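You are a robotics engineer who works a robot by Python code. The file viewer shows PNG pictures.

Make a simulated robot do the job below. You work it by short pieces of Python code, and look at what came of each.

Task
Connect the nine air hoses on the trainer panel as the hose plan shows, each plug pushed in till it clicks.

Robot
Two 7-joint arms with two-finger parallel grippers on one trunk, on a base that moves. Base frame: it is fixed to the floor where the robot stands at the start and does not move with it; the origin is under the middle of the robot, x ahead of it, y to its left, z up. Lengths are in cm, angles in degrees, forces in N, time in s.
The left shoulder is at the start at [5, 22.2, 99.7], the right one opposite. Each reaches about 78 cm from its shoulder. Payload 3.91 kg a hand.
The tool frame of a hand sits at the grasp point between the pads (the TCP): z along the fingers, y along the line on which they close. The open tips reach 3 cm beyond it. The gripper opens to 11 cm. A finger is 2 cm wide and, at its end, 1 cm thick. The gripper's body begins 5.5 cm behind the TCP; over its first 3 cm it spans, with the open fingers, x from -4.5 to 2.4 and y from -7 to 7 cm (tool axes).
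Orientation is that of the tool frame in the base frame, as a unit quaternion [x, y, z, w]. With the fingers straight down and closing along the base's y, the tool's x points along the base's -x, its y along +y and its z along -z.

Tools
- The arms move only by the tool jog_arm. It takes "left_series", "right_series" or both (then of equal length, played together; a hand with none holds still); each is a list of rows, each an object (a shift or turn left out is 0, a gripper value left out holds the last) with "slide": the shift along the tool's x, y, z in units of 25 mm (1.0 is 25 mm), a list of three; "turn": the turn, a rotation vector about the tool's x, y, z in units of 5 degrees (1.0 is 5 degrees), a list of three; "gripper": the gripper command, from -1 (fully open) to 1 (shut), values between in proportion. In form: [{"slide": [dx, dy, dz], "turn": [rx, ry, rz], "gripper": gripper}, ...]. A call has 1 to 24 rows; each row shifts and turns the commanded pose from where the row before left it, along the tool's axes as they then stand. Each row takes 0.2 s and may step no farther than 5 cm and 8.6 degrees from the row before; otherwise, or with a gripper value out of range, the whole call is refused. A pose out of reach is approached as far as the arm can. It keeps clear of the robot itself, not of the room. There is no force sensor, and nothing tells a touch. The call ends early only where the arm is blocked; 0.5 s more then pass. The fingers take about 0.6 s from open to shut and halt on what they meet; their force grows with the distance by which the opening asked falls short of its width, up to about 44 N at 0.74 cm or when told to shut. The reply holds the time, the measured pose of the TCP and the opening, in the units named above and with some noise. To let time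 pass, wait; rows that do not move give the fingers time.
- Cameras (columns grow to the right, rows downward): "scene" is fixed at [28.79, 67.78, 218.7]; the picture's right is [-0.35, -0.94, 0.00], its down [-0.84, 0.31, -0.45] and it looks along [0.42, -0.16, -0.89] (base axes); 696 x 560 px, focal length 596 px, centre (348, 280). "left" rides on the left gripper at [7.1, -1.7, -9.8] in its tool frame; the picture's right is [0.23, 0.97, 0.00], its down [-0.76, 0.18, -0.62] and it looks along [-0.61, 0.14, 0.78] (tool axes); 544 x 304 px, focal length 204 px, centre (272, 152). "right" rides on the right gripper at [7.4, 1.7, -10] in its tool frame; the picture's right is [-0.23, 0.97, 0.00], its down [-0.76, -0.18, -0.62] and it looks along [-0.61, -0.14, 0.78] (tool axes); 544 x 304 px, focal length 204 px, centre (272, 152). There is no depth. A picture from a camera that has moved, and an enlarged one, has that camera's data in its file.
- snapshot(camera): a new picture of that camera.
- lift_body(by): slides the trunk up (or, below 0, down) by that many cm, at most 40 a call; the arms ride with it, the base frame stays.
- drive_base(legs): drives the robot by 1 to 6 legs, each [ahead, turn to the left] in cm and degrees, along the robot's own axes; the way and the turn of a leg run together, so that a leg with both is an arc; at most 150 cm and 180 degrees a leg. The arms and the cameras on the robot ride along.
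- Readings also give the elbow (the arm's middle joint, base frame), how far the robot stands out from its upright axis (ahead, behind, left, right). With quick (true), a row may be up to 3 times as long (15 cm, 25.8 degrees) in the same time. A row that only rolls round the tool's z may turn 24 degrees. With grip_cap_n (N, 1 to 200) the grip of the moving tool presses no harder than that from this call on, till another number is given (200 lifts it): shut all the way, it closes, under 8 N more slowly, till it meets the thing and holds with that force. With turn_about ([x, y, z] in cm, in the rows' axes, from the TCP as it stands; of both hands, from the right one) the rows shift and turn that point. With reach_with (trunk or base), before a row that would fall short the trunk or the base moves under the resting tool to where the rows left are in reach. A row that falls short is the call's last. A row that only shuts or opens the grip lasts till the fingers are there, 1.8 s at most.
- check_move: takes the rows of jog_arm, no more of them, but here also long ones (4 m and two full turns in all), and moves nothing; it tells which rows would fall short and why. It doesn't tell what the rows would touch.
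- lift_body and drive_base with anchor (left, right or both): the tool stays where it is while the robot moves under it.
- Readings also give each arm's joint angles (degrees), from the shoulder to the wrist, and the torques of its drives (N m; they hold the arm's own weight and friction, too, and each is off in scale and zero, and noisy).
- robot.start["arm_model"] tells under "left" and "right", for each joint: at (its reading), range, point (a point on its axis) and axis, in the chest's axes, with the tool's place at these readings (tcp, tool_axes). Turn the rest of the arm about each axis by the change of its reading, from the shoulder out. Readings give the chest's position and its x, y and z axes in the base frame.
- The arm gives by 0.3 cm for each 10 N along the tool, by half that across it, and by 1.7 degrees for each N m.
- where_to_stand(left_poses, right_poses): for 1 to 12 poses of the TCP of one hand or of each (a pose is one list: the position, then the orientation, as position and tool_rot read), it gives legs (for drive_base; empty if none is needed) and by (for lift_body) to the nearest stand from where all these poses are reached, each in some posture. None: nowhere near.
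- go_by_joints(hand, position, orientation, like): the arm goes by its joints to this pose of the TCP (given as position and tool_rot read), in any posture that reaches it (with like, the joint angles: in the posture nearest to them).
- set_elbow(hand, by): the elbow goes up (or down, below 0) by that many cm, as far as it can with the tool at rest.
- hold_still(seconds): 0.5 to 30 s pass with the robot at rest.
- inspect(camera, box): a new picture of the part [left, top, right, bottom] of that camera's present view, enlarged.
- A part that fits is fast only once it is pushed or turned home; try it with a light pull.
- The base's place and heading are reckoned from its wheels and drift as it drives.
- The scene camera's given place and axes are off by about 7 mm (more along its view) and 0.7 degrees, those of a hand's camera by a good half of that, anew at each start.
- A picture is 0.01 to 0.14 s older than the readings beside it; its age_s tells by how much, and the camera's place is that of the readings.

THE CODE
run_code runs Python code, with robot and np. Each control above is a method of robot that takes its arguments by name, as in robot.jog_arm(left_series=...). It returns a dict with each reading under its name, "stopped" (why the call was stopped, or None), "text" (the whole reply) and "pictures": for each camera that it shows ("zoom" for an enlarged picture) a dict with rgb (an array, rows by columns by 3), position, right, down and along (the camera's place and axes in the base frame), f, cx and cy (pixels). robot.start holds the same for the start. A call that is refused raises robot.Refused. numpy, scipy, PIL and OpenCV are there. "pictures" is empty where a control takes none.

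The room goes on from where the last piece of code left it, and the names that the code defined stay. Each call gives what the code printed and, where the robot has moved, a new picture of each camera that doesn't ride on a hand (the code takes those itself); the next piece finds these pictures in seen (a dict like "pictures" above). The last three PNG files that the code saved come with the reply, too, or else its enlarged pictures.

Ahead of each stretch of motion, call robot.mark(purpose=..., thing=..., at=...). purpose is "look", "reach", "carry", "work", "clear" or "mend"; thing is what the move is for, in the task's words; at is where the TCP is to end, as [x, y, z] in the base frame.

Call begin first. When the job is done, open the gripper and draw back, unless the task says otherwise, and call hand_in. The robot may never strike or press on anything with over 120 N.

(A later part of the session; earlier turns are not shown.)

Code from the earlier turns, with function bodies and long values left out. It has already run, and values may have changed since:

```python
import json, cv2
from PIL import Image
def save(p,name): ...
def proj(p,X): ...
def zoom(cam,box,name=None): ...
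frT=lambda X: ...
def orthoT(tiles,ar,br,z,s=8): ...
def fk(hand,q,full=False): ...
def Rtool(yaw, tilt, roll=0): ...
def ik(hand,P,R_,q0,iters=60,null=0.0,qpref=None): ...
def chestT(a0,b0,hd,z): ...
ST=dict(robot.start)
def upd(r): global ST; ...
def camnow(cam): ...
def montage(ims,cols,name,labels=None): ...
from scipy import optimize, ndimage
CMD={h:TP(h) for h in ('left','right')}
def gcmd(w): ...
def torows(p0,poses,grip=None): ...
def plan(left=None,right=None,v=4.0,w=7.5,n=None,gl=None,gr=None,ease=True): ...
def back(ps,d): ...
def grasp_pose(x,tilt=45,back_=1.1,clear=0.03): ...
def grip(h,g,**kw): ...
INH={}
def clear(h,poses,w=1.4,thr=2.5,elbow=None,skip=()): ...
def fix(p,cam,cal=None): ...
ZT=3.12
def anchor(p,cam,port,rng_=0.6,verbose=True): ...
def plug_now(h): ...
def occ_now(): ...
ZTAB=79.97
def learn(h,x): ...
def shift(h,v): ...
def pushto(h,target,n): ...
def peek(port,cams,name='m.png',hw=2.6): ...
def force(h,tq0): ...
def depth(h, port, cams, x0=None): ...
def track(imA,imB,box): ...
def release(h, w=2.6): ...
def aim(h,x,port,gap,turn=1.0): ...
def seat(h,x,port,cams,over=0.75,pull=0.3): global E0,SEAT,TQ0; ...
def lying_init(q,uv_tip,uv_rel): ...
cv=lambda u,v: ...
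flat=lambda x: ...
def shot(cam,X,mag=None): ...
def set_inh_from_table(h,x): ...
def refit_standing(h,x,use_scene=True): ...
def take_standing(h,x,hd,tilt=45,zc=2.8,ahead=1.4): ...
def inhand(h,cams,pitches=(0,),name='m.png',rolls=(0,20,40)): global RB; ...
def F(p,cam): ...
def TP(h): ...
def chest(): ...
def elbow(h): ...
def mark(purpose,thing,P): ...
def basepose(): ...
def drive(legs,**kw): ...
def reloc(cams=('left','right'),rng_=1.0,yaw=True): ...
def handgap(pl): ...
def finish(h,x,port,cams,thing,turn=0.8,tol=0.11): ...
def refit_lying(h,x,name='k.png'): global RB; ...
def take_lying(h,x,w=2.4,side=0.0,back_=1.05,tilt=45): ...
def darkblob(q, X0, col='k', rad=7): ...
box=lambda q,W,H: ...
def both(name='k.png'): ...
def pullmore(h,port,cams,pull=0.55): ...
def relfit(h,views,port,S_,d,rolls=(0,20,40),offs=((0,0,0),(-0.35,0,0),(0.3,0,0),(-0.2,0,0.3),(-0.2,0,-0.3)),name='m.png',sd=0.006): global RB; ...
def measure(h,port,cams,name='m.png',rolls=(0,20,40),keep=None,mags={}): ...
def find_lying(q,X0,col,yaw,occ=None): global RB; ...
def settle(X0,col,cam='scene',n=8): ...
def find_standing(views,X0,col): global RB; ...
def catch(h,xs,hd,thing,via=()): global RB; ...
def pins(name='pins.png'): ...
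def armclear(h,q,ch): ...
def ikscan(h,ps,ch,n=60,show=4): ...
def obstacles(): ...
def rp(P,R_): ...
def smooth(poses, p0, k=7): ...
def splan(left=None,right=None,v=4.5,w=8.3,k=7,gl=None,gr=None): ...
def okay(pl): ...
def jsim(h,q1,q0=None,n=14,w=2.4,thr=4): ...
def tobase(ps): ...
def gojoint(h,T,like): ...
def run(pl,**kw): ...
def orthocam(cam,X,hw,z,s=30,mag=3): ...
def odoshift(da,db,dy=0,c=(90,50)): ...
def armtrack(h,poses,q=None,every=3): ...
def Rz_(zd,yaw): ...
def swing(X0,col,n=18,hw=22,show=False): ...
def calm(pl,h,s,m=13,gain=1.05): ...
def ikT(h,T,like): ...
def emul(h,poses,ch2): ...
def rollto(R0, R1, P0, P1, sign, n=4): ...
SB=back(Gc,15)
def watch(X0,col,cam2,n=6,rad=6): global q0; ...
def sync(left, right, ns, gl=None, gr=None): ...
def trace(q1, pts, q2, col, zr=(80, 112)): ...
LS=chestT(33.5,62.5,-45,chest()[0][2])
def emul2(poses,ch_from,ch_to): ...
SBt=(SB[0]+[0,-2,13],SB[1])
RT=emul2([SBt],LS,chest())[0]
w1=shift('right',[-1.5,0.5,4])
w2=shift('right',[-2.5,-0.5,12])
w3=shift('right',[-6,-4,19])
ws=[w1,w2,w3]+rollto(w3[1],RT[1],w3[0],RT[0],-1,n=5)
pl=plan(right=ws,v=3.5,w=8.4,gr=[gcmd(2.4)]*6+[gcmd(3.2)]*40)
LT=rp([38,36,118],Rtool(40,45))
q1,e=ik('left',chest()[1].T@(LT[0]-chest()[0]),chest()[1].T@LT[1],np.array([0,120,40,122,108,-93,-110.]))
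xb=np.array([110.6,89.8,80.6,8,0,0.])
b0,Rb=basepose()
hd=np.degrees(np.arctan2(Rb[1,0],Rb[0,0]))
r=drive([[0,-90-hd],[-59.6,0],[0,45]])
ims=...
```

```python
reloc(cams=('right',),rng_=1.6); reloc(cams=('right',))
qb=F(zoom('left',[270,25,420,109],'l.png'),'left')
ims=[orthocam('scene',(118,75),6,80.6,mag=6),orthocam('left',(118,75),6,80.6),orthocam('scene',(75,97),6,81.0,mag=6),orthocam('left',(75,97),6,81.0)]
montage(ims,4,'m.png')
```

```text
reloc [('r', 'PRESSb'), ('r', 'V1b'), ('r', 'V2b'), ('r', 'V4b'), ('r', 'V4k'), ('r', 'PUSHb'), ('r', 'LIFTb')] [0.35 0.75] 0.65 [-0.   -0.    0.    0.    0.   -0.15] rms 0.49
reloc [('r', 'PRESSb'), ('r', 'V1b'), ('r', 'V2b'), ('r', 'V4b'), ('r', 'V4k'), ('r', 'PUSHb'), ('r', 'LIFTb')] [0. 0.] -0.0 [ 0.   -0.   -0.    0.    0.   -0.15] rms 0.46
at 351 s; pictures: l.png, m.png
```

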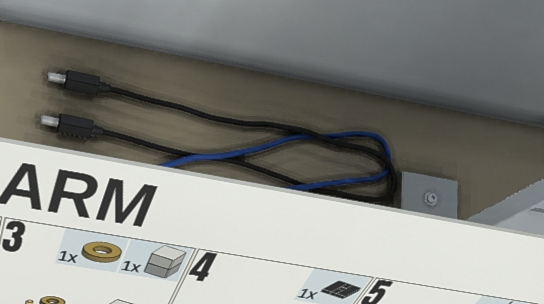

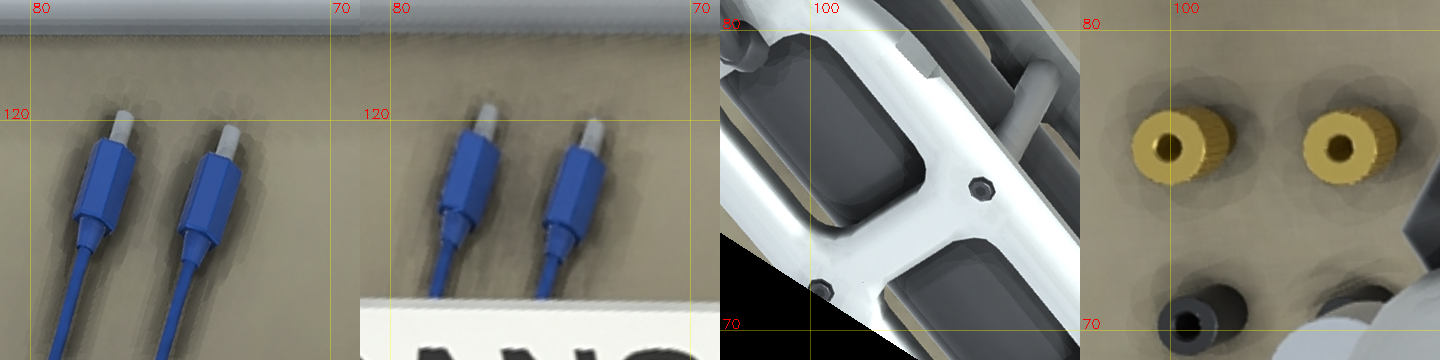

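```python
def forkpose(C,yaw,tilt=45,clear=0.03):
    # C: where the fingertips' lowest corner goes
    R_=Rtool(yaw,tilt); return (np.array([C[0],C[1],ZTAB+clear])-R_@np.array([-0.95,0,ZT]),R_)
FK=forkpose([105.4,88.95],10); print(FK[0],grasp_pose(xb)[0])
pl=plan(left=[(np.array([88,80,115.]),Rtool(3,45)),(np.array([94,87.5,100.]),Rtool(10,45)),back(FK,6)],v=3.8,gl=gcmd(1.1)); ok=okay(pl); print(len(pl['left'][0]),ok); clear('left',pl['left'][0]+[FK],1.1,4); armtrack('left',pl['left'][0])
if ok:
    r=run(pl); q=shot('left',[107.5,88.5,80.5],3); save(q,'l.png'); Image.fromarray(orthoT([q],(101,115),(83,97),80.4,50)).save('b.png')
```

```text
[103.89  88.68  82.88] [107.33  89.34  82.88]
15 True
left clear: {'body-sheet': (3.99, 14), 'finger-table': (0.04, 15)}
   0 [  4. 117.  23. 132.  83. -89. -92.] 0.0 (11.4, 'wall2', array([ 72.,  93., 130.]))
   3 [  57.  116.  -28.  137.   80.  -88. -106.] 0.0 (3.6, 'wall2', array([ 66., 101., 123.]))
   6 [  63.  133.  -54.  137.   73.  -66. -112.] 0.0 (1.6, 'wall2', array([ 58., 103., 125.]))
   9 [ 47. 133. -71. 130.  50. -45. -93.] 0.0 (3.7, 'wall2', array([ 60., 101., 129.]))
   12 [ 32. 117. -76. 117.  27. -38. -70.] 0.0 (5.9, 'wall2', array([ 68.,  99., 126.]))
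   14 [ 24. 109. -74. 108.  19. -36. -62.] 0.0 (7.2, 'wall2', array([ 72.,  97., 122.]))
left err [-0.29 -0.07  0.13] [0.05 0.1  0.06] open 1.15 q [ -43.   48.   44.  108.   27.  -61. -130.] elb [ 64.  99. 100.]
at 356 s; pictures: scene, l.png, b.png
```

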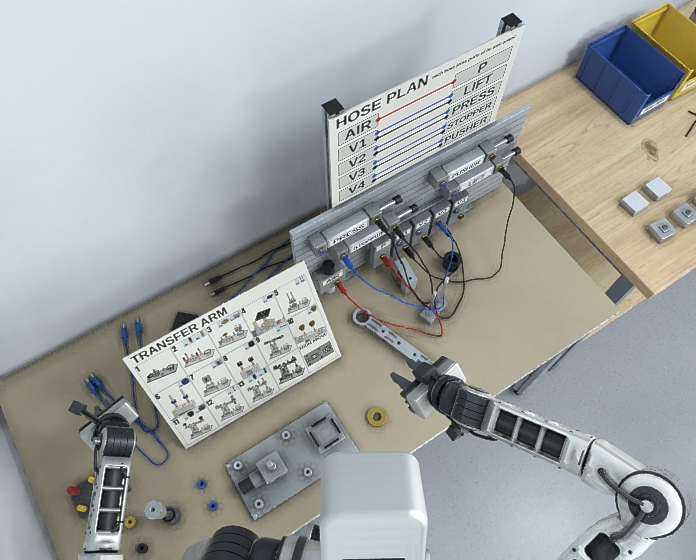

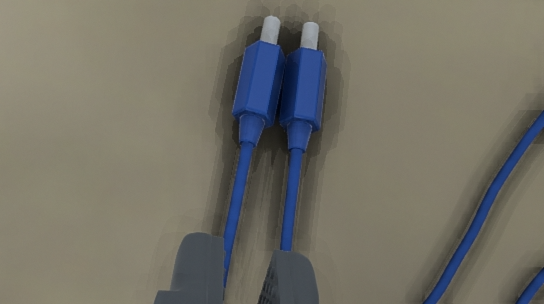

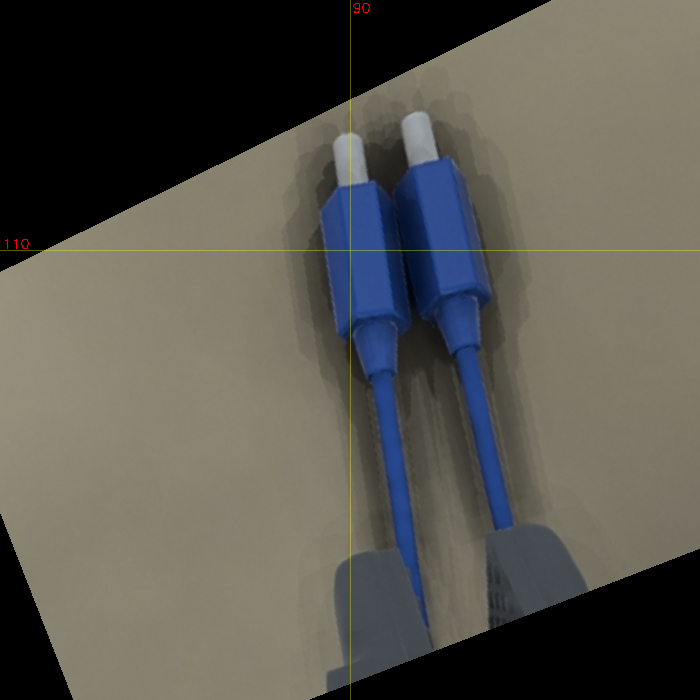

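```python
print(obstacles().keys()); qn=np.array(ST['left_joint angles']); print(armclear('left',qn,chest()))
O=obstacles(); P,R_,pts,axs=fk('left',qn,True); W=lambda X:X@chest()[1].T+chest()[0]; print(np.round(W(pts)))
armtrack('left',[back(FK,3),FK,grasp_pose(xb+[0,3,0,5,0,0])],every=1)
zoom('scene',[0,400,200,560],'a.png'); print(robot.start['pictures'].keys()); save(robot.start['pictures']['scene'],'s.png')
```

```text
dict_keys(['table', 'pin1', 'pin2', 'pinbase', 'block', 'bush', 'panel', 'ports', 'plan', 'sheet', 'wall', 'wall2', 'plugLIFTk', 'plugV1k', 'plugAIR', 'plugP', 'plugV3k', 'plugSTOPk', 'plugV3b', 'plugSTOPb', 'plugPRESSk', 'plugV2k', 'tall', 'pegs', 'plate', 'blackpart'])
(2.5, 'tall', array([ 61., 100., 100.]))
[[ 49.  70. 115.]
 [ 53.  75. 115.]
 [ 55.  83. 111.]
 [ 61. 100. 100.]
 [ 70.  96. 100.]
 [ 86.  86. 101.]
 [ 90.  86.  97.]]
   0 [ -40.   51.   38.  101.   26.  -55. -127.] 0.0 (2.4, 'tall', array([ 63.,  99., 101.]))
   1 [ -38.   56.   32.   93.   26.  -50. -124.] 0.0 (2.9, 'tall', array([ 65.,  99., 102.]))
   2 [ -34.   62.   28.   81.   32.  -45. -125.] 0.0 (5.3, 'tall', array([ 68.,  98., 103.]))
dict_keys(['scene', 'right', 'left'])
at 356 s; pictures: a.png, s.png
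```

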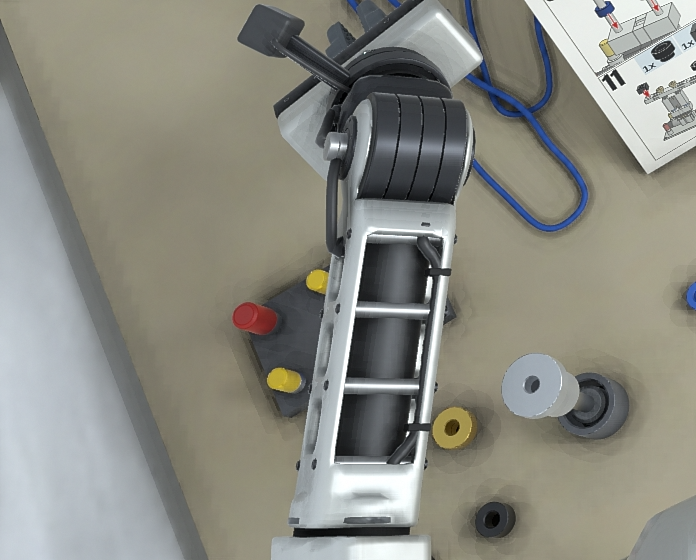

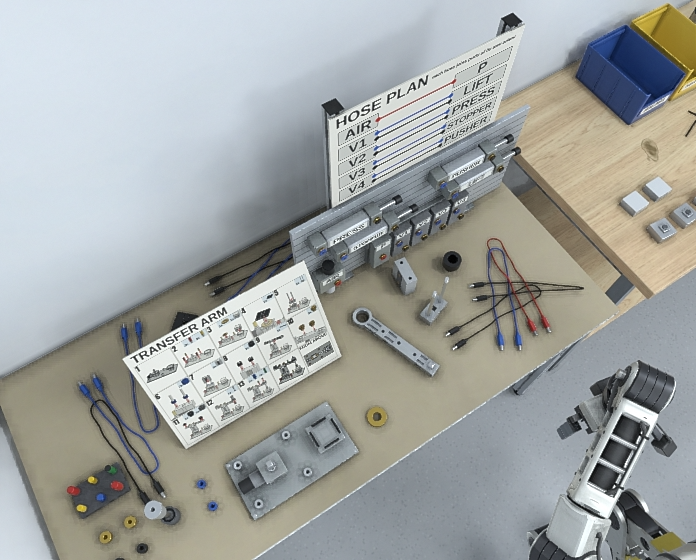

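```python
r=upd(robot.set_elbow(hand='left',by=9)); print(elbow('left'),np.round(ST['left_joint angles']),TP('left')[0]-CMD['left'][0],armclear('left',np.array(ST['left_joint angles']),chest()))
q=shot('left',[107.5,88.5,80.5],3); Image.fromarray(orthoT([q],(101,115),(83,97),80.35,50)).save('b.png')
def hosepos(q,a,br,z,col='b'):
    bs=np.arange(br[0],br[1],0.02); X=frT(np.stack([np.full_like(bs,a),bs,np.full_like(bs,z)],1)); u=proj(q,X).astype(int); im=q['rgb'].astype(int)[np.clip(u[:,1],0,303),np.clip(u[:,0],0,543)]
    m={'k':im.max(1)<60,'b':(im[:,2]>im[:,0]+35)&(im[:,2]>im[:,1]+20)}[col]; lab,n=ndimage.label(m); return [(round(bs[lab==i].mean(),2),round((lab==i).sum()*0.02,2)) for i in range(1,n+1)]
for a in (105,105.5,106,106.5): print(a,hosepos(q,a,(85,92),80.35))
```

```text
[ 64.14 102.07 108.31] [ -65.   61.   49.  108.   29.  -52. -110.] [-0.28 -0.08  0.15] (2.4, 'wall2', array([ 64., 102., 108.]))
105 [(np.float64(87.03), np.float64(0.36)), (np.float64(89.0), np.float64(0.38))]
105.5 [(np.float64(87.14), np.float64(0.42)), (np.float64(89.08), np.float64(0.42))]
106 [(np.float64(87.24), np.float64(0.42)), (np.float64(89.15), np.float64(0.4))]
106.5 [(np.float64(87.36), np.float64(0.38)), (np.float64(89.21), np.float64(0.4))]
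at 357 s; pictures: scene, b.png
```

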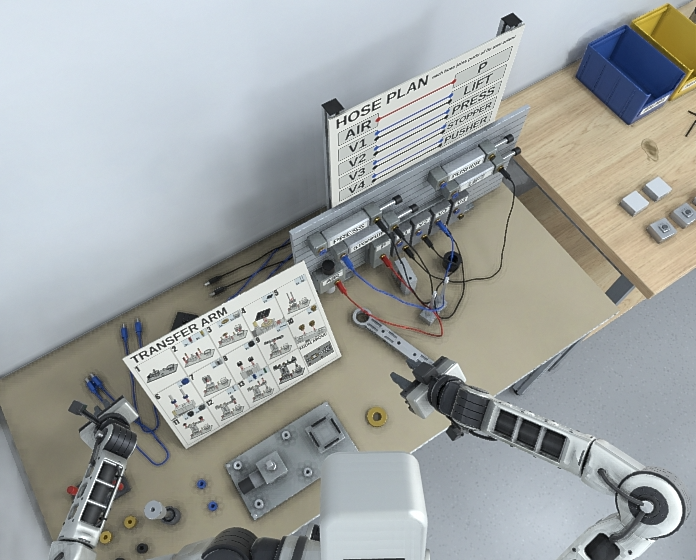

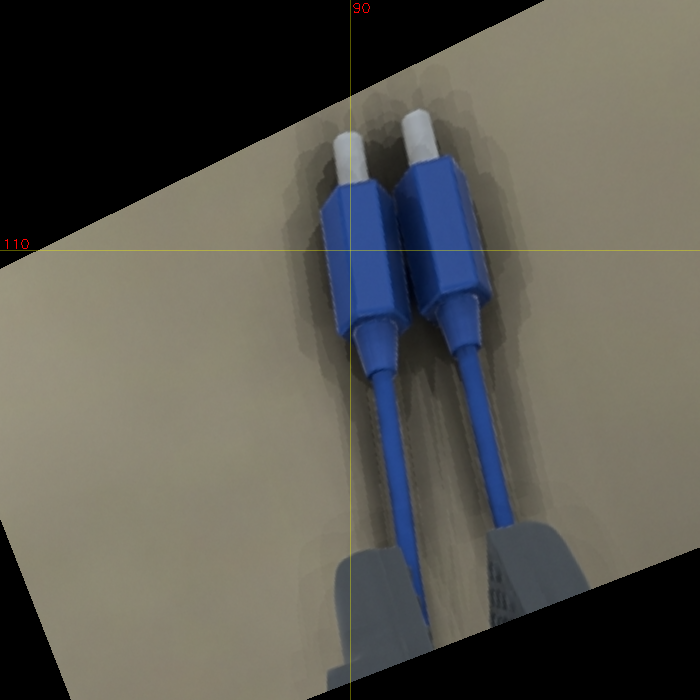

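```python
def resync(h): 
    P,R_=TP(h); CMD[h]=(P,CMD[h][1])
resync('left')
FK=forkpose([105.8,89.24],9.5,clear=0.05); pl=plan(left=[(FK[0]+[-1.0,-0.15,2.0],FK[1]),FK],v=1.8); ok=okay(pl); armtrack('left',pl['left'][0],every=2)
if ok:
    r=run(pl); save(shot('left',[107.5,88.5,80.5],3),'l.png')
```

```text
0 [ -56.   57.   45.  107.   28.  -54. -116.] 0.0 (3.0, 'wall2', array([ 63., 102., 106.]))
   2 [ -46.   58.   38.   97.   29.  -51. -122.] 0.0 (4.4, 'tall', array([ 65., 100., 104.]))
   4 [ -41.   59.   31.   92.   28.  -47. -121.] 0.0 (4.0, 'tall', array([ 66.,  99., 103.]))
left err [ 0.3  -0.02 -0.05] [ 0.06  0.14 -0.07] open 1.15 q [ -45.   64.   30.   90.   29.  -44. -116.] elb [ 70.  98. 105.]
at 359 s; pictures: scene, l.png
```

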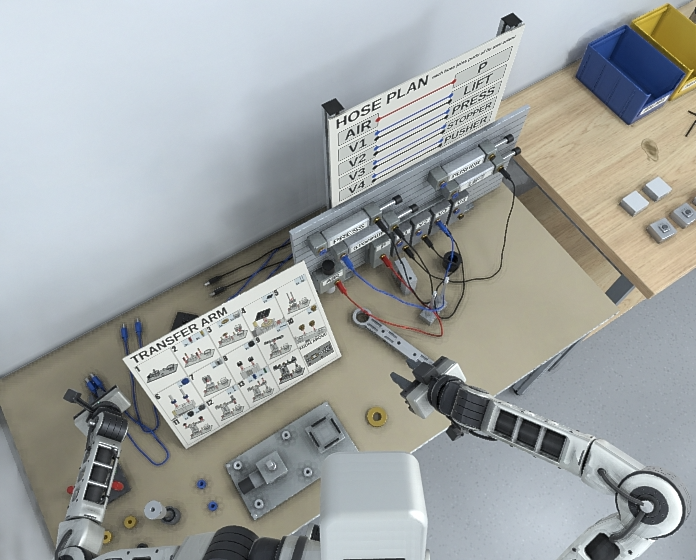

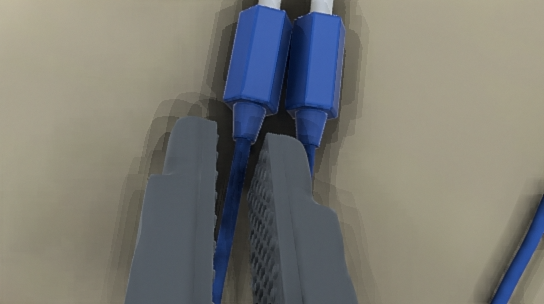

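```python
mark('work','part the two blue plugs',FK[0]+[0,2.6,0])
grip('left',gcmd(0.3)); F2=forkpose([105.6,91.8],13,clear=0.15)
r=run(plan(left=[F2],n=4)); r=run(plan(left=[shift('left',[0,0,0.3])],n=2,gl=gcmd(2.4)))
x1=find_lying(shot('left',[109.3,92.6,80.6],3),[109.3,92.6],'b',12,occ_now()); x1=refit_lying('left',x1)
```

```text
left opening 0.34
left err [ 0.17  0.11 -0.13] [-0.11  0.13 -0.11] open 0.34 q [ -47.   62.   33.   89.   29.  -45. -116.] elb [ 69.  99. 105.]
left err [ 0.36 -0.   -0.01] [-0.05  0.09  0.06] open 2.35 q [ -47.   62.   34.   90.   30.  -45. -116.] elb [ 68.  99. 105.]
best [110.45  92.91  80.6   12.21  -0.03  -6.74] d [ 0.98  0.21 -0.  ] scores [np.float64(25.8), np.float64(9.6), np.float64(9.4)]
best [110.46  92.92  80.6   12.12  -0.07  -6.67] d [ 0.98  0.21 -0.  ] scores [np.float64(25.3)]
at 361 s; pictures: scene, k.png
```

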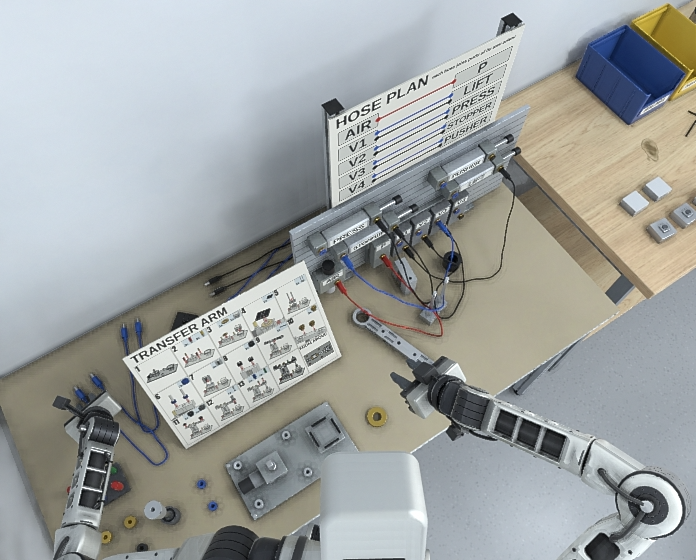

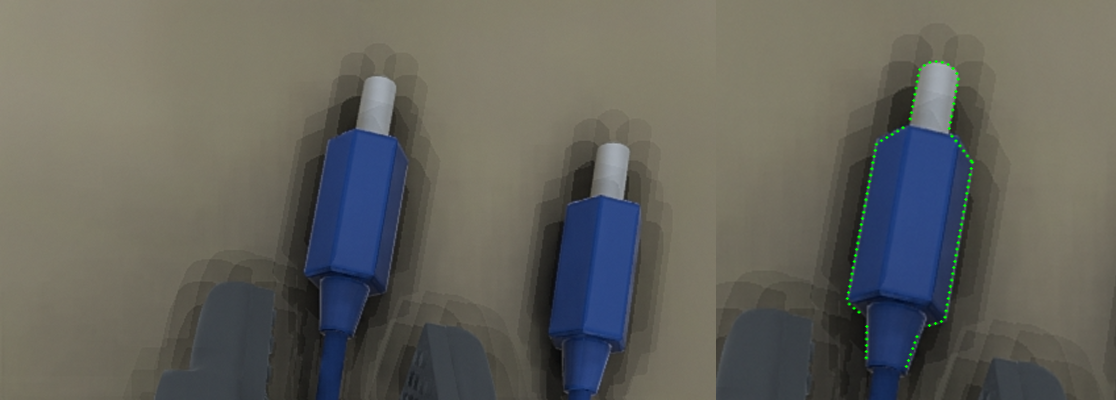

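```python
CMD['left']=(CMD['left'][0]+[0.28,0,0],CMD['left'][1])
G=grasp_pose(x1*[1,1,1,1,0,0],45,1.05); mark('reach','blue air hose',G[0]); r=run(plan(left=[G],n=3))
P=(TP('left')[0]+CMD['left'][0])/2; s_=G[1].T@(x1[:3]-P); INH['left']=(s_*[1,0,1],np.array([.7071,0,.7071])); print(s_); grip('left',1.0)
save(shot('left',x1[:3],3),'l.png')
ws=[(G[0]+[0,0,5],G[1]),(np.array([104,90,100.]),Rtool(10,52)),(np.array([104,88,120.]),Rtool(10,65)),(np.array([106,88,134.]),Rtool(10,75)),(np.array([106,88,141.]),Rtool(10,80))]
pl=plan(left=ws,v=3.5); print(len(pl['left'][0]),okay(pl)); armtrack('left',pl['left'][0])
c0=CMD['left']; CMD['left']=ws[-1]
pl2=splan(left=[(np.array([96,85.5,150.]),Rtool(0,85)),(np.array([83,70,152.]),Rtool(-25,88)),(np.array([79,45,150.]),Rtool(-55,85)),(np.array([77,33.5,141.]),Rtool(-70,78))],v=4.6,w=7); CMD['left']=c0
print(len(pl2['left'][0]),okay({'left':(pl['left'][0]+pl2['left'][0],None)}))
```

```text
left err [ 0.06  0.05 -0.09] [0.   0.03 0.19] open 2.35 q [ -42.   67.   27.   80.   34.  -40. -118.] elb [ 71.  97. 106.]
[0.7  0.02 3.86]
left opening 1.35
18 True
   0 [ -42.   65.   33.   83.   36.  -43. -123.] 0.0 (5.4, 'wall2', array([ 68.,  99., 106.]))
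   3 [ -38.   55.   52.   99.   34.  -63. -139.] 0.0 (5.4, 'wall2', array([ 65.,  99., 102.]))
   6 [ -27.   54.   60.  109.   32.  -77. -147.] 0.0 (6.9, 'tall', array([ 66.,  97., 101.]))
   9 [ -11.   61.   60.  110.   30.  -88. -153.] 0.0 (5.0, 'tall', array([ 71.,  95., 102.]))
   12 [   9.   71.   50.  104.   29.  -92. -156.] 0.0 (8.5, 'tall', array([ 75.,  94., 108.]))
   15 [  29.   89.   27.   91.   36.  -84. -152.] 0.0 (9.4, 'wall2', array([ 75.,  95., 116.]))
   17 [  30.  106.   14.   85.   48.  -73. -144.] 0.0 (7.5, 'wall2', array([ 72.,  97., 124.]))
23 True
at 363 s; pictures: scene, l.png
```

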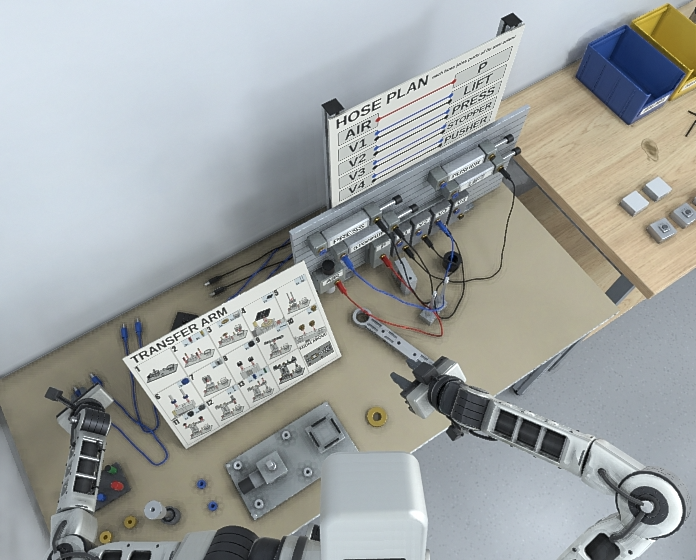

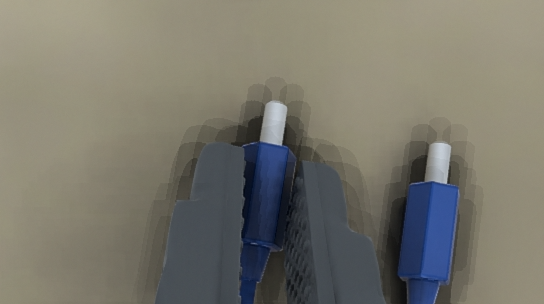

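```python
ws=[(G[0]+[0,0,5],G[1]),(np.array([107,91,100.]),Rtool(12,50)),(np.array([108,89.5,120.]),Rtool(12,62)),(np.array([110,88.5,132.]),Rtool(12,72)),(np.array([110,88.5,141.]),Rtool(12,78))]
pa=plan(left=ws[:3],v=4.0,ease=False); c0=CMD['left']; CMD['left']=ws[2]; pb=plan(left=ws[3:],v=2.3,ease=False); CMD['left']=c0
ps=smooth(pa['left'][0]+pb['left'][0],c0,2); pl={'left':(ps,torows(c0,ps,None))}; ok=okay(pl); print(len(ps),ok)
if ok:
    mark('carry','blue air hose',[77,33.5,138]); r=run(pl); zoom('scene',[0,290,230,520],'a.png')
```

```text
21 True
left err [ 0.09  0.   -0.11] [ 0.07 -0.08  0.17] open 1.35 q [ -32.  101.   87.   73.   35.  -77. -154.] elb [ 79.  91. 122.]
at 367 s; pictures: scene, a.png
```

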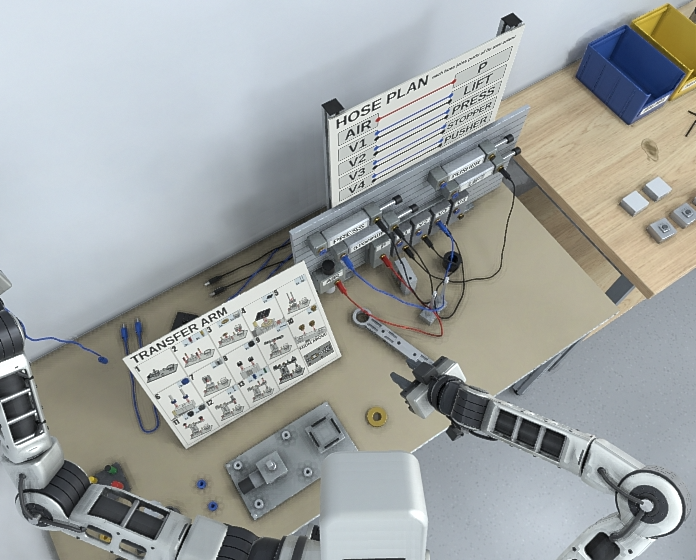

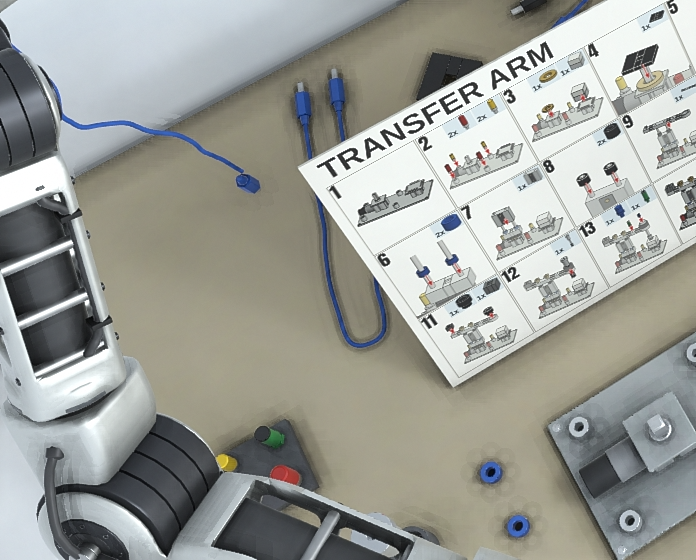

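```python
s=swing([109,87,88],'b',hw=14); print(s['err'],s['c'],abs(s['z']),s['n'])
pL=splan(left=[(np.array([97,86,150.]),Rtool(2,85)),(np.array([84,72,152.]),Rtool(-25,88)),(np.array([79.5,46,150.]),Rtool(-55,85)),(np.array([77.5,33.5,142.]),Rtool(-70,80))],v=4.9,w=7); n=len(pL['left'][0])
pR=plan(right=[SB],n=n); pl={**pL,**pR}; ok=okay(pl); print(n,ok,max(np.linalg.norm(r_['slide'])*2.5 for r_ in pL['left'][1])); armtrack('left',pL['left'][0],every=4); save(camnow('scene'),'s.png')
```

```text
0.1647501441208793 [107.7  87.8] [5.01 4.01] 18
22 True 4.671154203128836
   0 [ -15.  102.   66.   74.   40.  -76. -152.] 0.0 (10.9, 'wall2', array([ 76.,  94., 123.]))
   4 [  25.  109.   26.   86.   55.  -76. -148.] 0.0 (7.6, 'wall2', array([ 71.,  97., 126.]))
   8 [  34.  120.   27.   99.   78.  -75. -143.] 0.0 (6.3, 'wall2', array([ 66.,  98., 129.]))
   12 [  19.  129.   40.  103.   93.  -59. -134.] 0.0 (10.2, 'wall2', array([ 66.,  94., 135.]))
   16 [  -5.  140.   49.  100.   95.  -39. -129.] 0.0 (18.9, 'wall2', array([ 68.,  86., 139.]))
   20 [ -18.  145.   54.   96.   95.  -30. -130.] 0.0 (22.9, 'plate', array([ 71.,  80., 139.]))
   21 [ -19.  146.   55.   96.   95.  -29. -130.] 0.0 (22.9, 'plate', array([ 71.,  79., 139.]))
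at 372 s; pictures: scene, s.png
```

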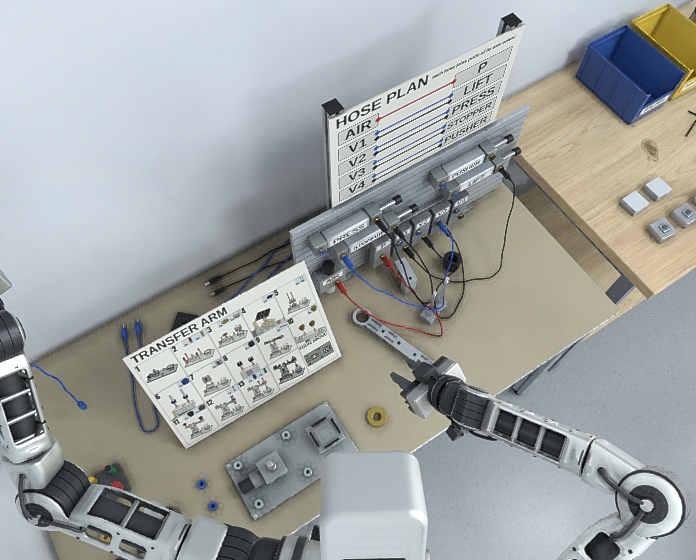

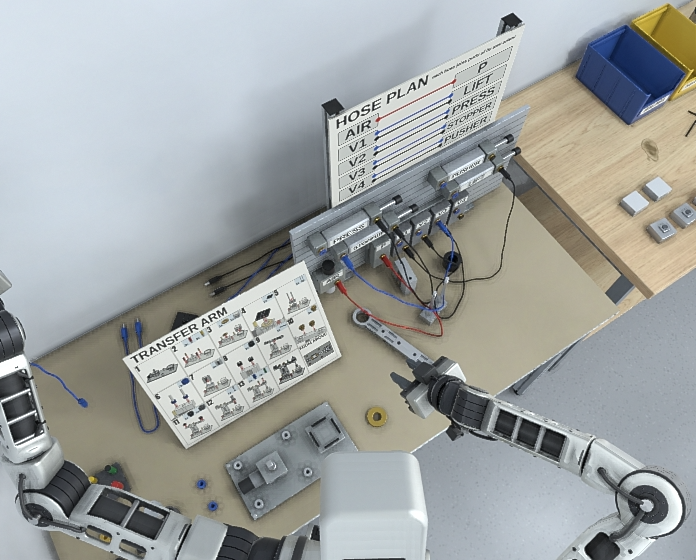

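```python
pL=splan(left=[(np.array([91,88,151.]),Rtool(0,86)),(np.array([82,75,152.5]),Rtool(-28,88)),(np.array([79.5,46,149.5]),Rtool(-58,86)),(np.array([77.5,33.5,141.5]),Rtool(-73,82))],v=4.9,w=7); n=len(pL['left'][0])
O=obstacles(); tips=np.array([p[0]+[-1,0,-56] for p in pL['left'][0]]); print({k:round(float(O[k](tips).min()),1) for k in ('sheet','tall','plate','pegs')})
pR=plan(right=[SB],n=n); pl={**pL,**pR}; ok=okay(pl); print(n,ok)
if ok and n<=24:
    r=run(pl); save(camnow('right'),'r.png'); o=watch([77,34.5,87],'b','right',n=10,rad=9)
```

```text
{'sheet': 6.8, 'tall': 11.6, 'plate': 2.7, 'pegs': 9.8}
24 True
left err [ 0.09 -0.08 -0.18] [-0.07 -0.29  0.08] open 1.35 q [ -48.  138.   93.   97.   76.  -48. -135.] elb [ 80.  74. 131.]
right err [-0.07  0.1  -0.16] [-0.01  0.02 -0.23] open 3.23 q [ 107.   32. -122.  122. -136.   32. -113.] elb [ 30.  15. 121.]
[[76.32 74.46 73.45 73.62 75.07 76.89 78.67 79.77 79.82 78.81]
 [36.54 37.35 37.39 36.43 34.96 33.75 33.01 32.88 33.5  34.67]
 [87.24 87.74 87.94 87.91 88.23 88.25 88.14 88.07 87.94 87.79]] [76.69 35.05 87.92]
at 382 s; pictures: scene, r.png, k.png
```

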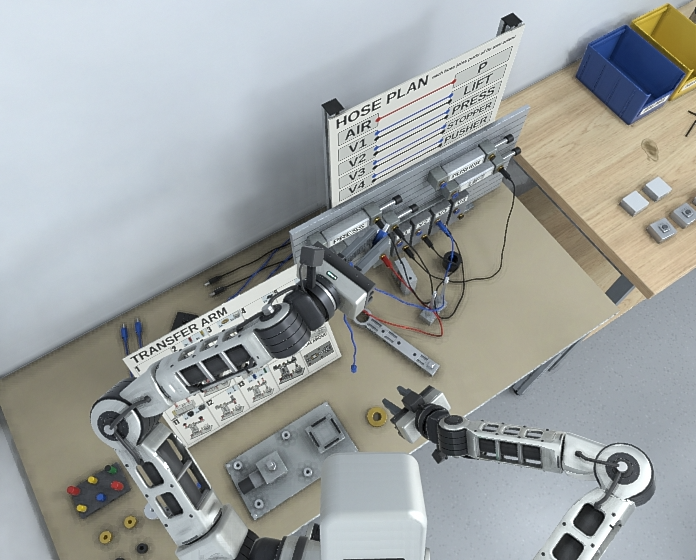

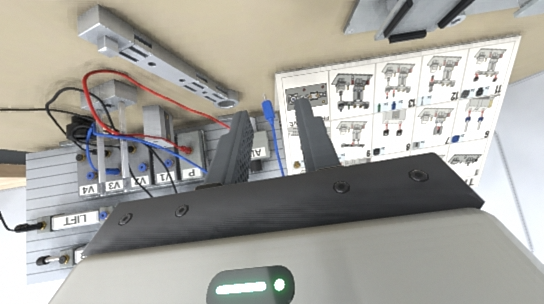

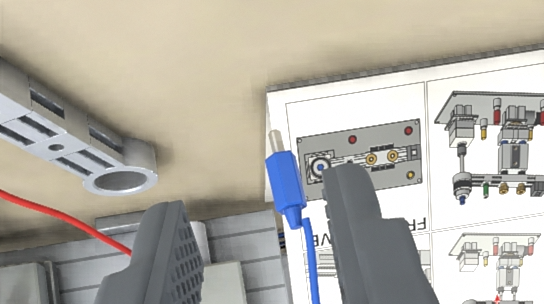

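```python
P0,R0=CMD['left']; ps=[(P0-[0,0,d],R0) for d in (1.2,3.0,4.4,5.0,5.3,5.45,5.55,5.65)]
r=run({'left':(ps,torows(CMD['left'],ps,None))}); o=watch([76.7,35,82.6],'b','right',n=6,rad=6)
```

```text
left err [ 0.    0.03 -0.2 ] [0.14 0.06 0.21] open 1.34 q [ -48.  133.   86.  107.   67.  -43. -124.] elb [ 81.  76. 129.]
[[71.89 76.77 78.33]
 [35.53 31.51 36.29]
 [84.15 84.41 82.06]] [75.66 34.44 83.54]
at 387 s; pictures: scene, k.png
```

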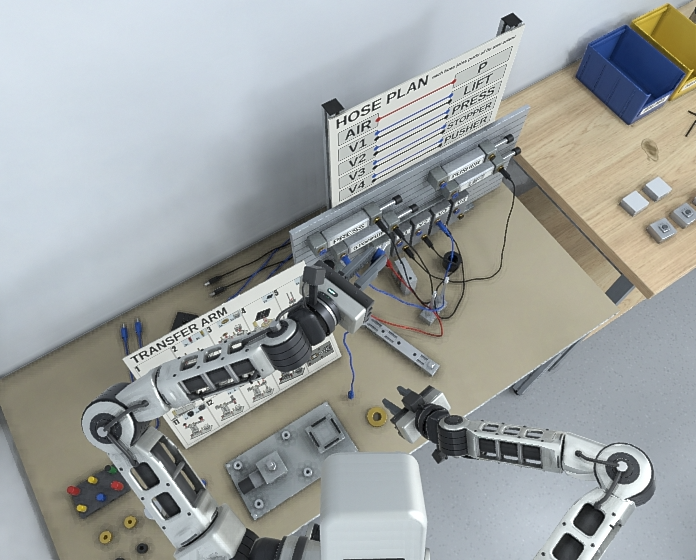

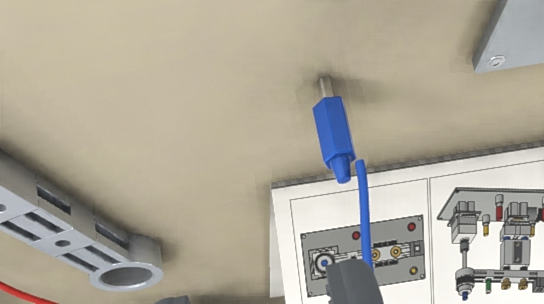

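```python
ims=[]
for i in range(8):
    ims.append(cv2.resize(zoom('scene',[310,335,426,428])['rgb'],(348,280))); ims.append(cv2.resize(zoom('right',[170,0,360,150])['rgb'],(348,280)))
montage(ims[0::2]+ims[1::2],4,'k.png')
```

```text
at 391 s; pictures: k.png
```

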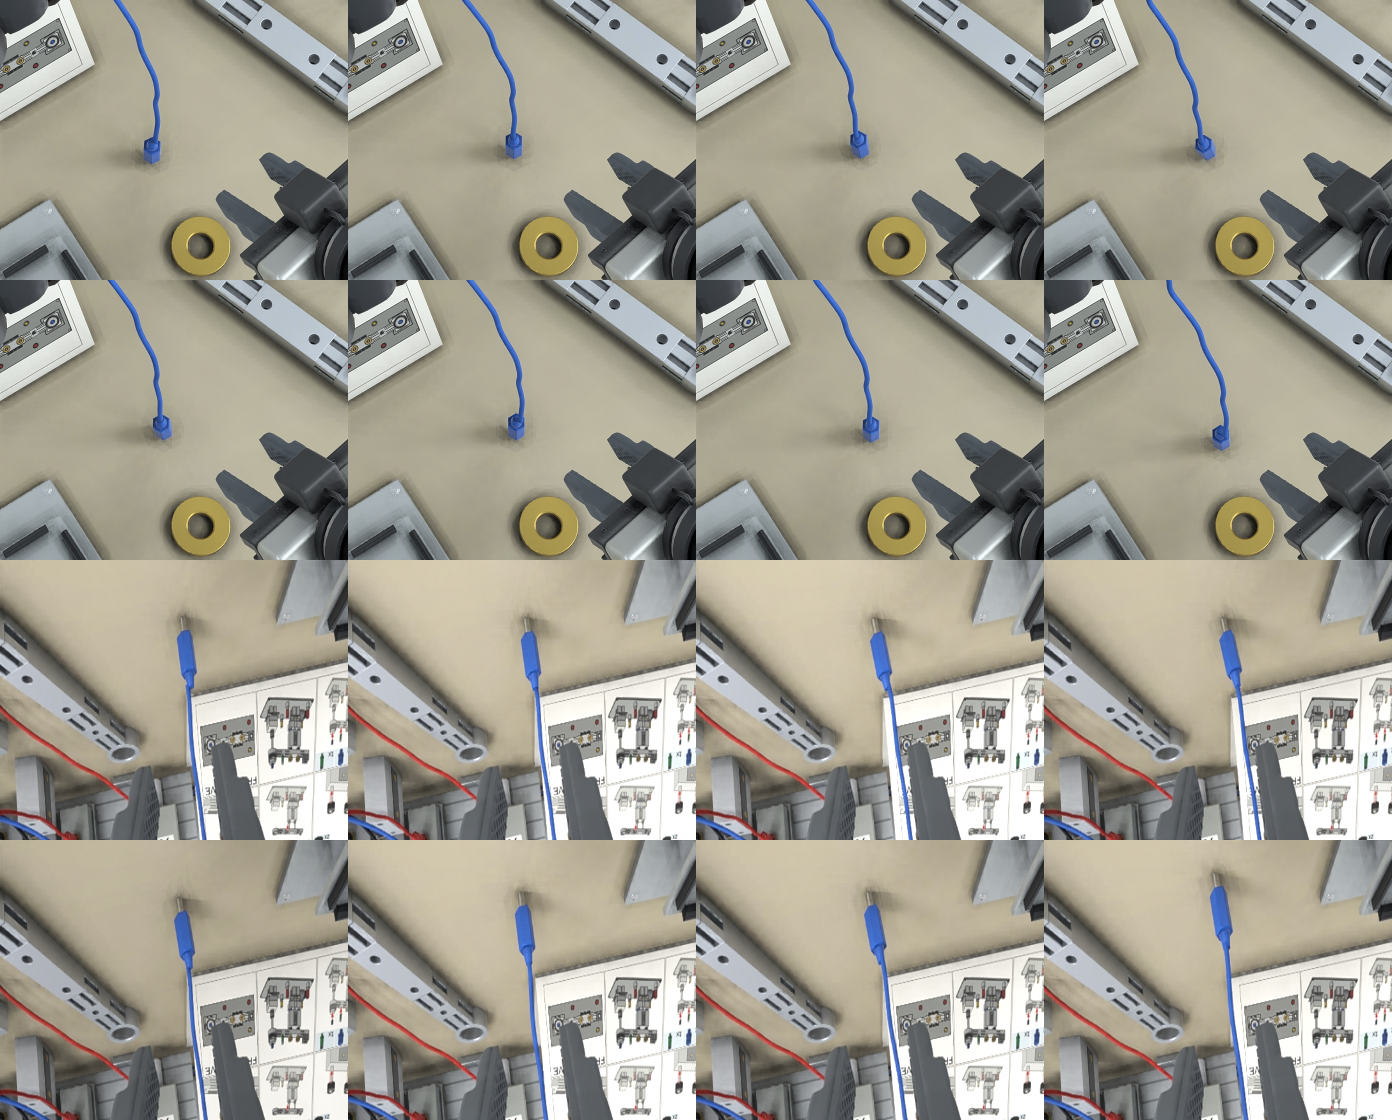

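```python
ims=[]
for i in range(4):
    ims.append(cv2.resize(zoom('left',[225,85,325,185])['rgb'],(348,280))); ims.append(cv2.resize(zoom('scene',[320,220,420,300])['rgb'],(348,280)))
for i in range(4): ims.append(cv2.resize(zoom('right',[170,0,360,150])['rgb'],(348,280)))
montage(ims[0:8:2]+ims[1:8:2]+ims[8:],4,'k.png')
```

```text
at 394 s; pictures: k.png
```

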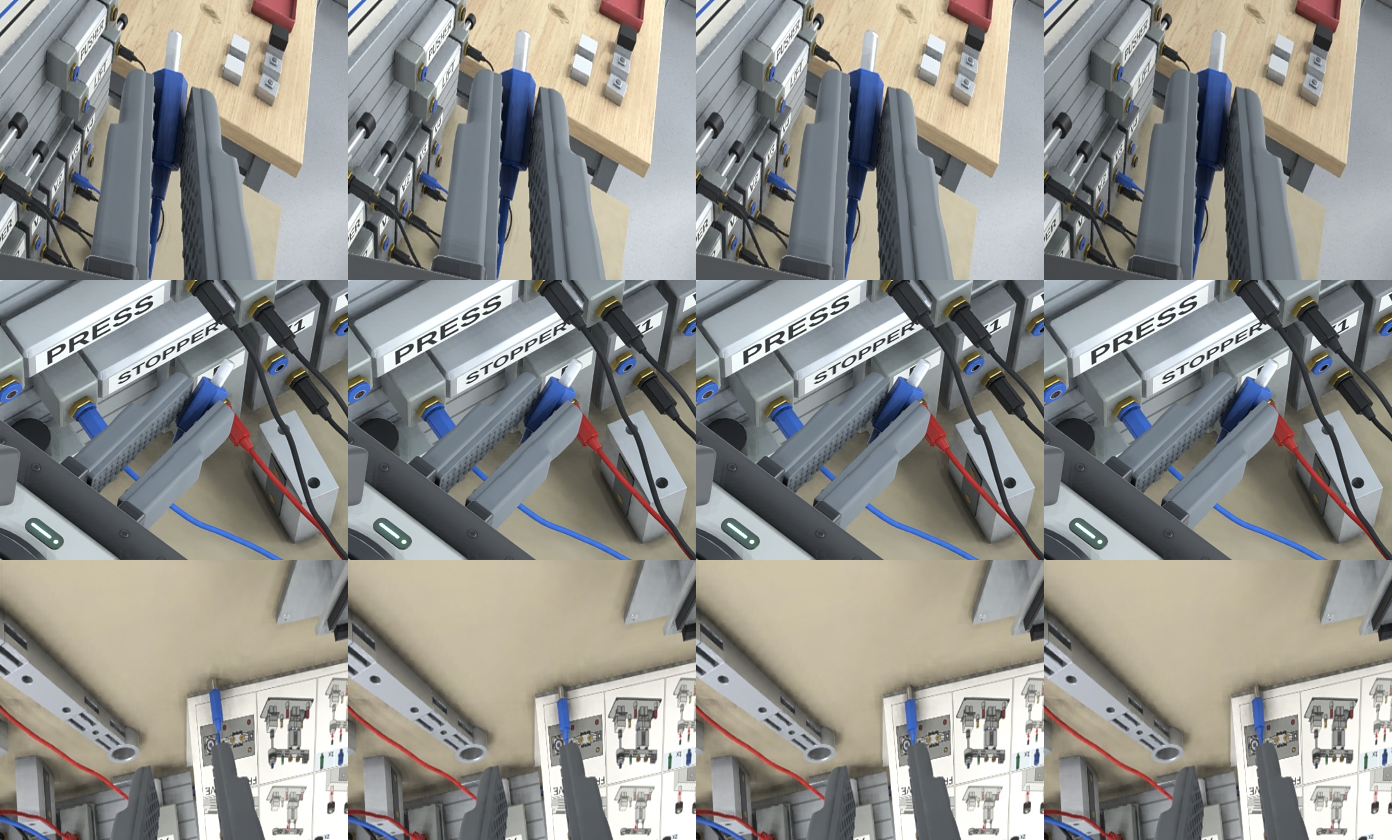

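```python
ims=[]
for i in range(4):
    ims.append(cv2.resize(zoom('scene',[290,310,406,403])['rgb'],(464,373))); ims.append(cv2.resize(zoom('right',[190,10,340,130])['rgb'],(464,373)))
montage(ims[0::2]+ims[1::2],4,'k.png')
```

```text
at 397 s; pictures: k.png
```

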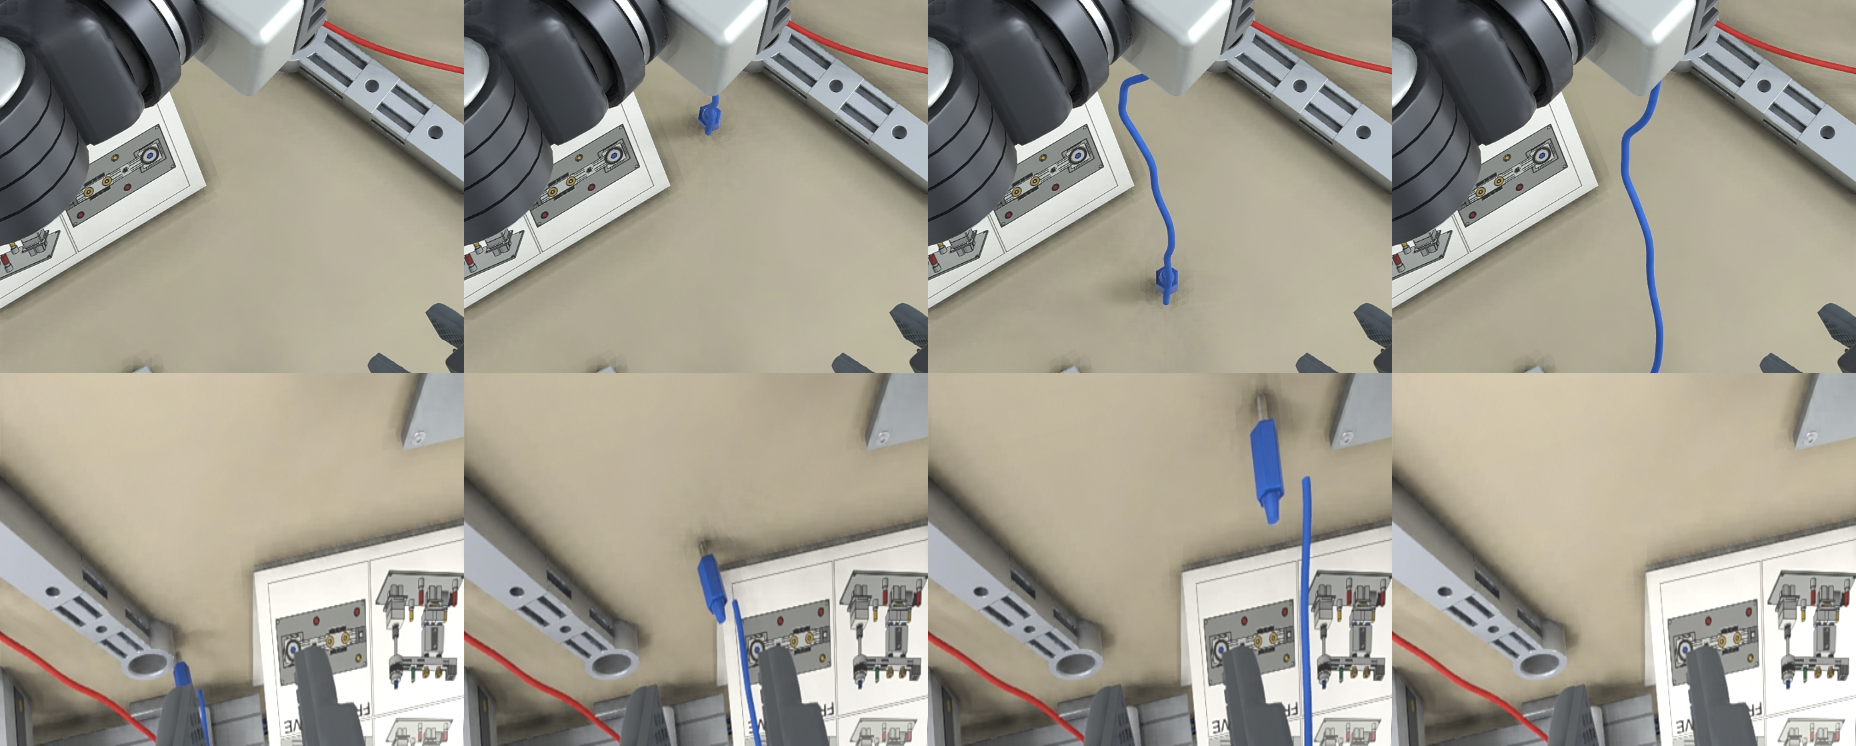

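```python
mark('mend','blue air hose',CMD['left'][0]+[0,0,6])
r=run(plan(left=[shift('left',[0,0,6])],n=3))
s=swing([77,34.5,88.5],'b',hw=24,show=True); print(s['err'],s['c'],abs(s['z']),s['n']); zoom('scene',[290,310,464,450],'a.png')
```

```text
left err [-0.04  0.25 -0.24] [0.25 0.07 0.09] open 1.34 q [ -44.  138.   89.   97.   79.  -46. -135.] elb [ 80.  75. 132.]
[[79.5 74.9 72.1 68.4 65.3 64.8 65.  66.8 78.1 81.1 85.1 86.2 84.1 80.  75.7]
 [34.4 37.5 39.3 41.6 43.2 43.4 43.  41.4 33.3 31.3 28.9 29.3 30.8 33.8 36.8]]
0.9248483987548083 [77.65 34.66] [12.33  8.54] 15
at 400 s; pictures: scene, a.png
```

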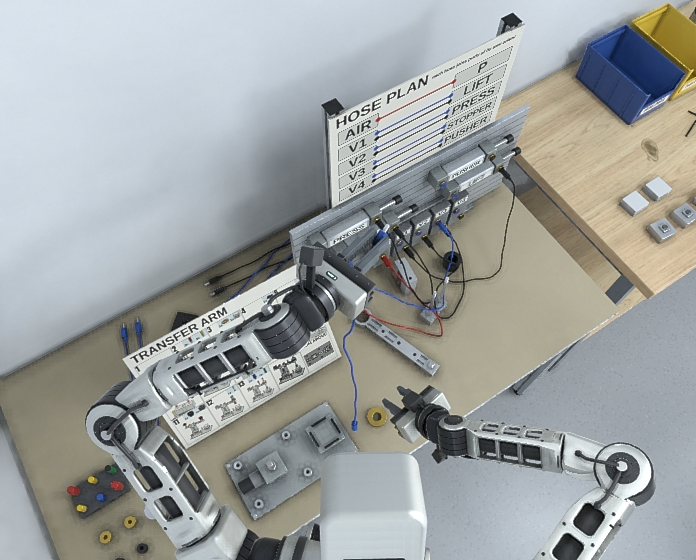

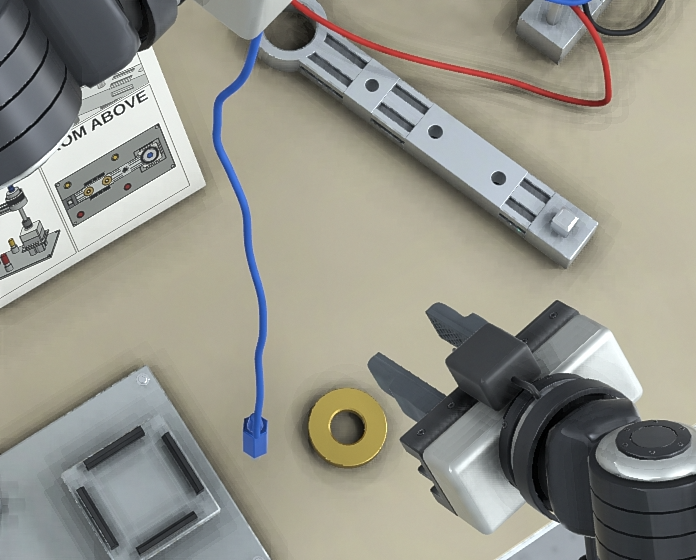

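```python
for i in range(2):
    upd(robot.hold_still(seconds=30)); s=swing([77,34.5,88.5],'b',hw=20); print(ST['clock'],s['err'],s['c'],abs(s['z']),s['n'])
o=watch([77,34.7,88],'b','right',n=8,rad=7)
```

```text
432.4 0.11818047859913101 [76.36 35.35] [3.87 4.38] 18
464.3 0.1450052642070611 [76.49 35.38] [1.58 4.49] 18
[[77.92 77.15 76.31 74.99 74.71 75.12 76.18 76.93]
 [31.58 33.34 35.7  38.57 39.8  39.18 36.7  34.19]
 [88.24 88.2  87.66 88.67 88.62 88.35 87.61 88.15]] [76.16 36.13 88.19]
at 468 s; pictures: scene, k.png
```

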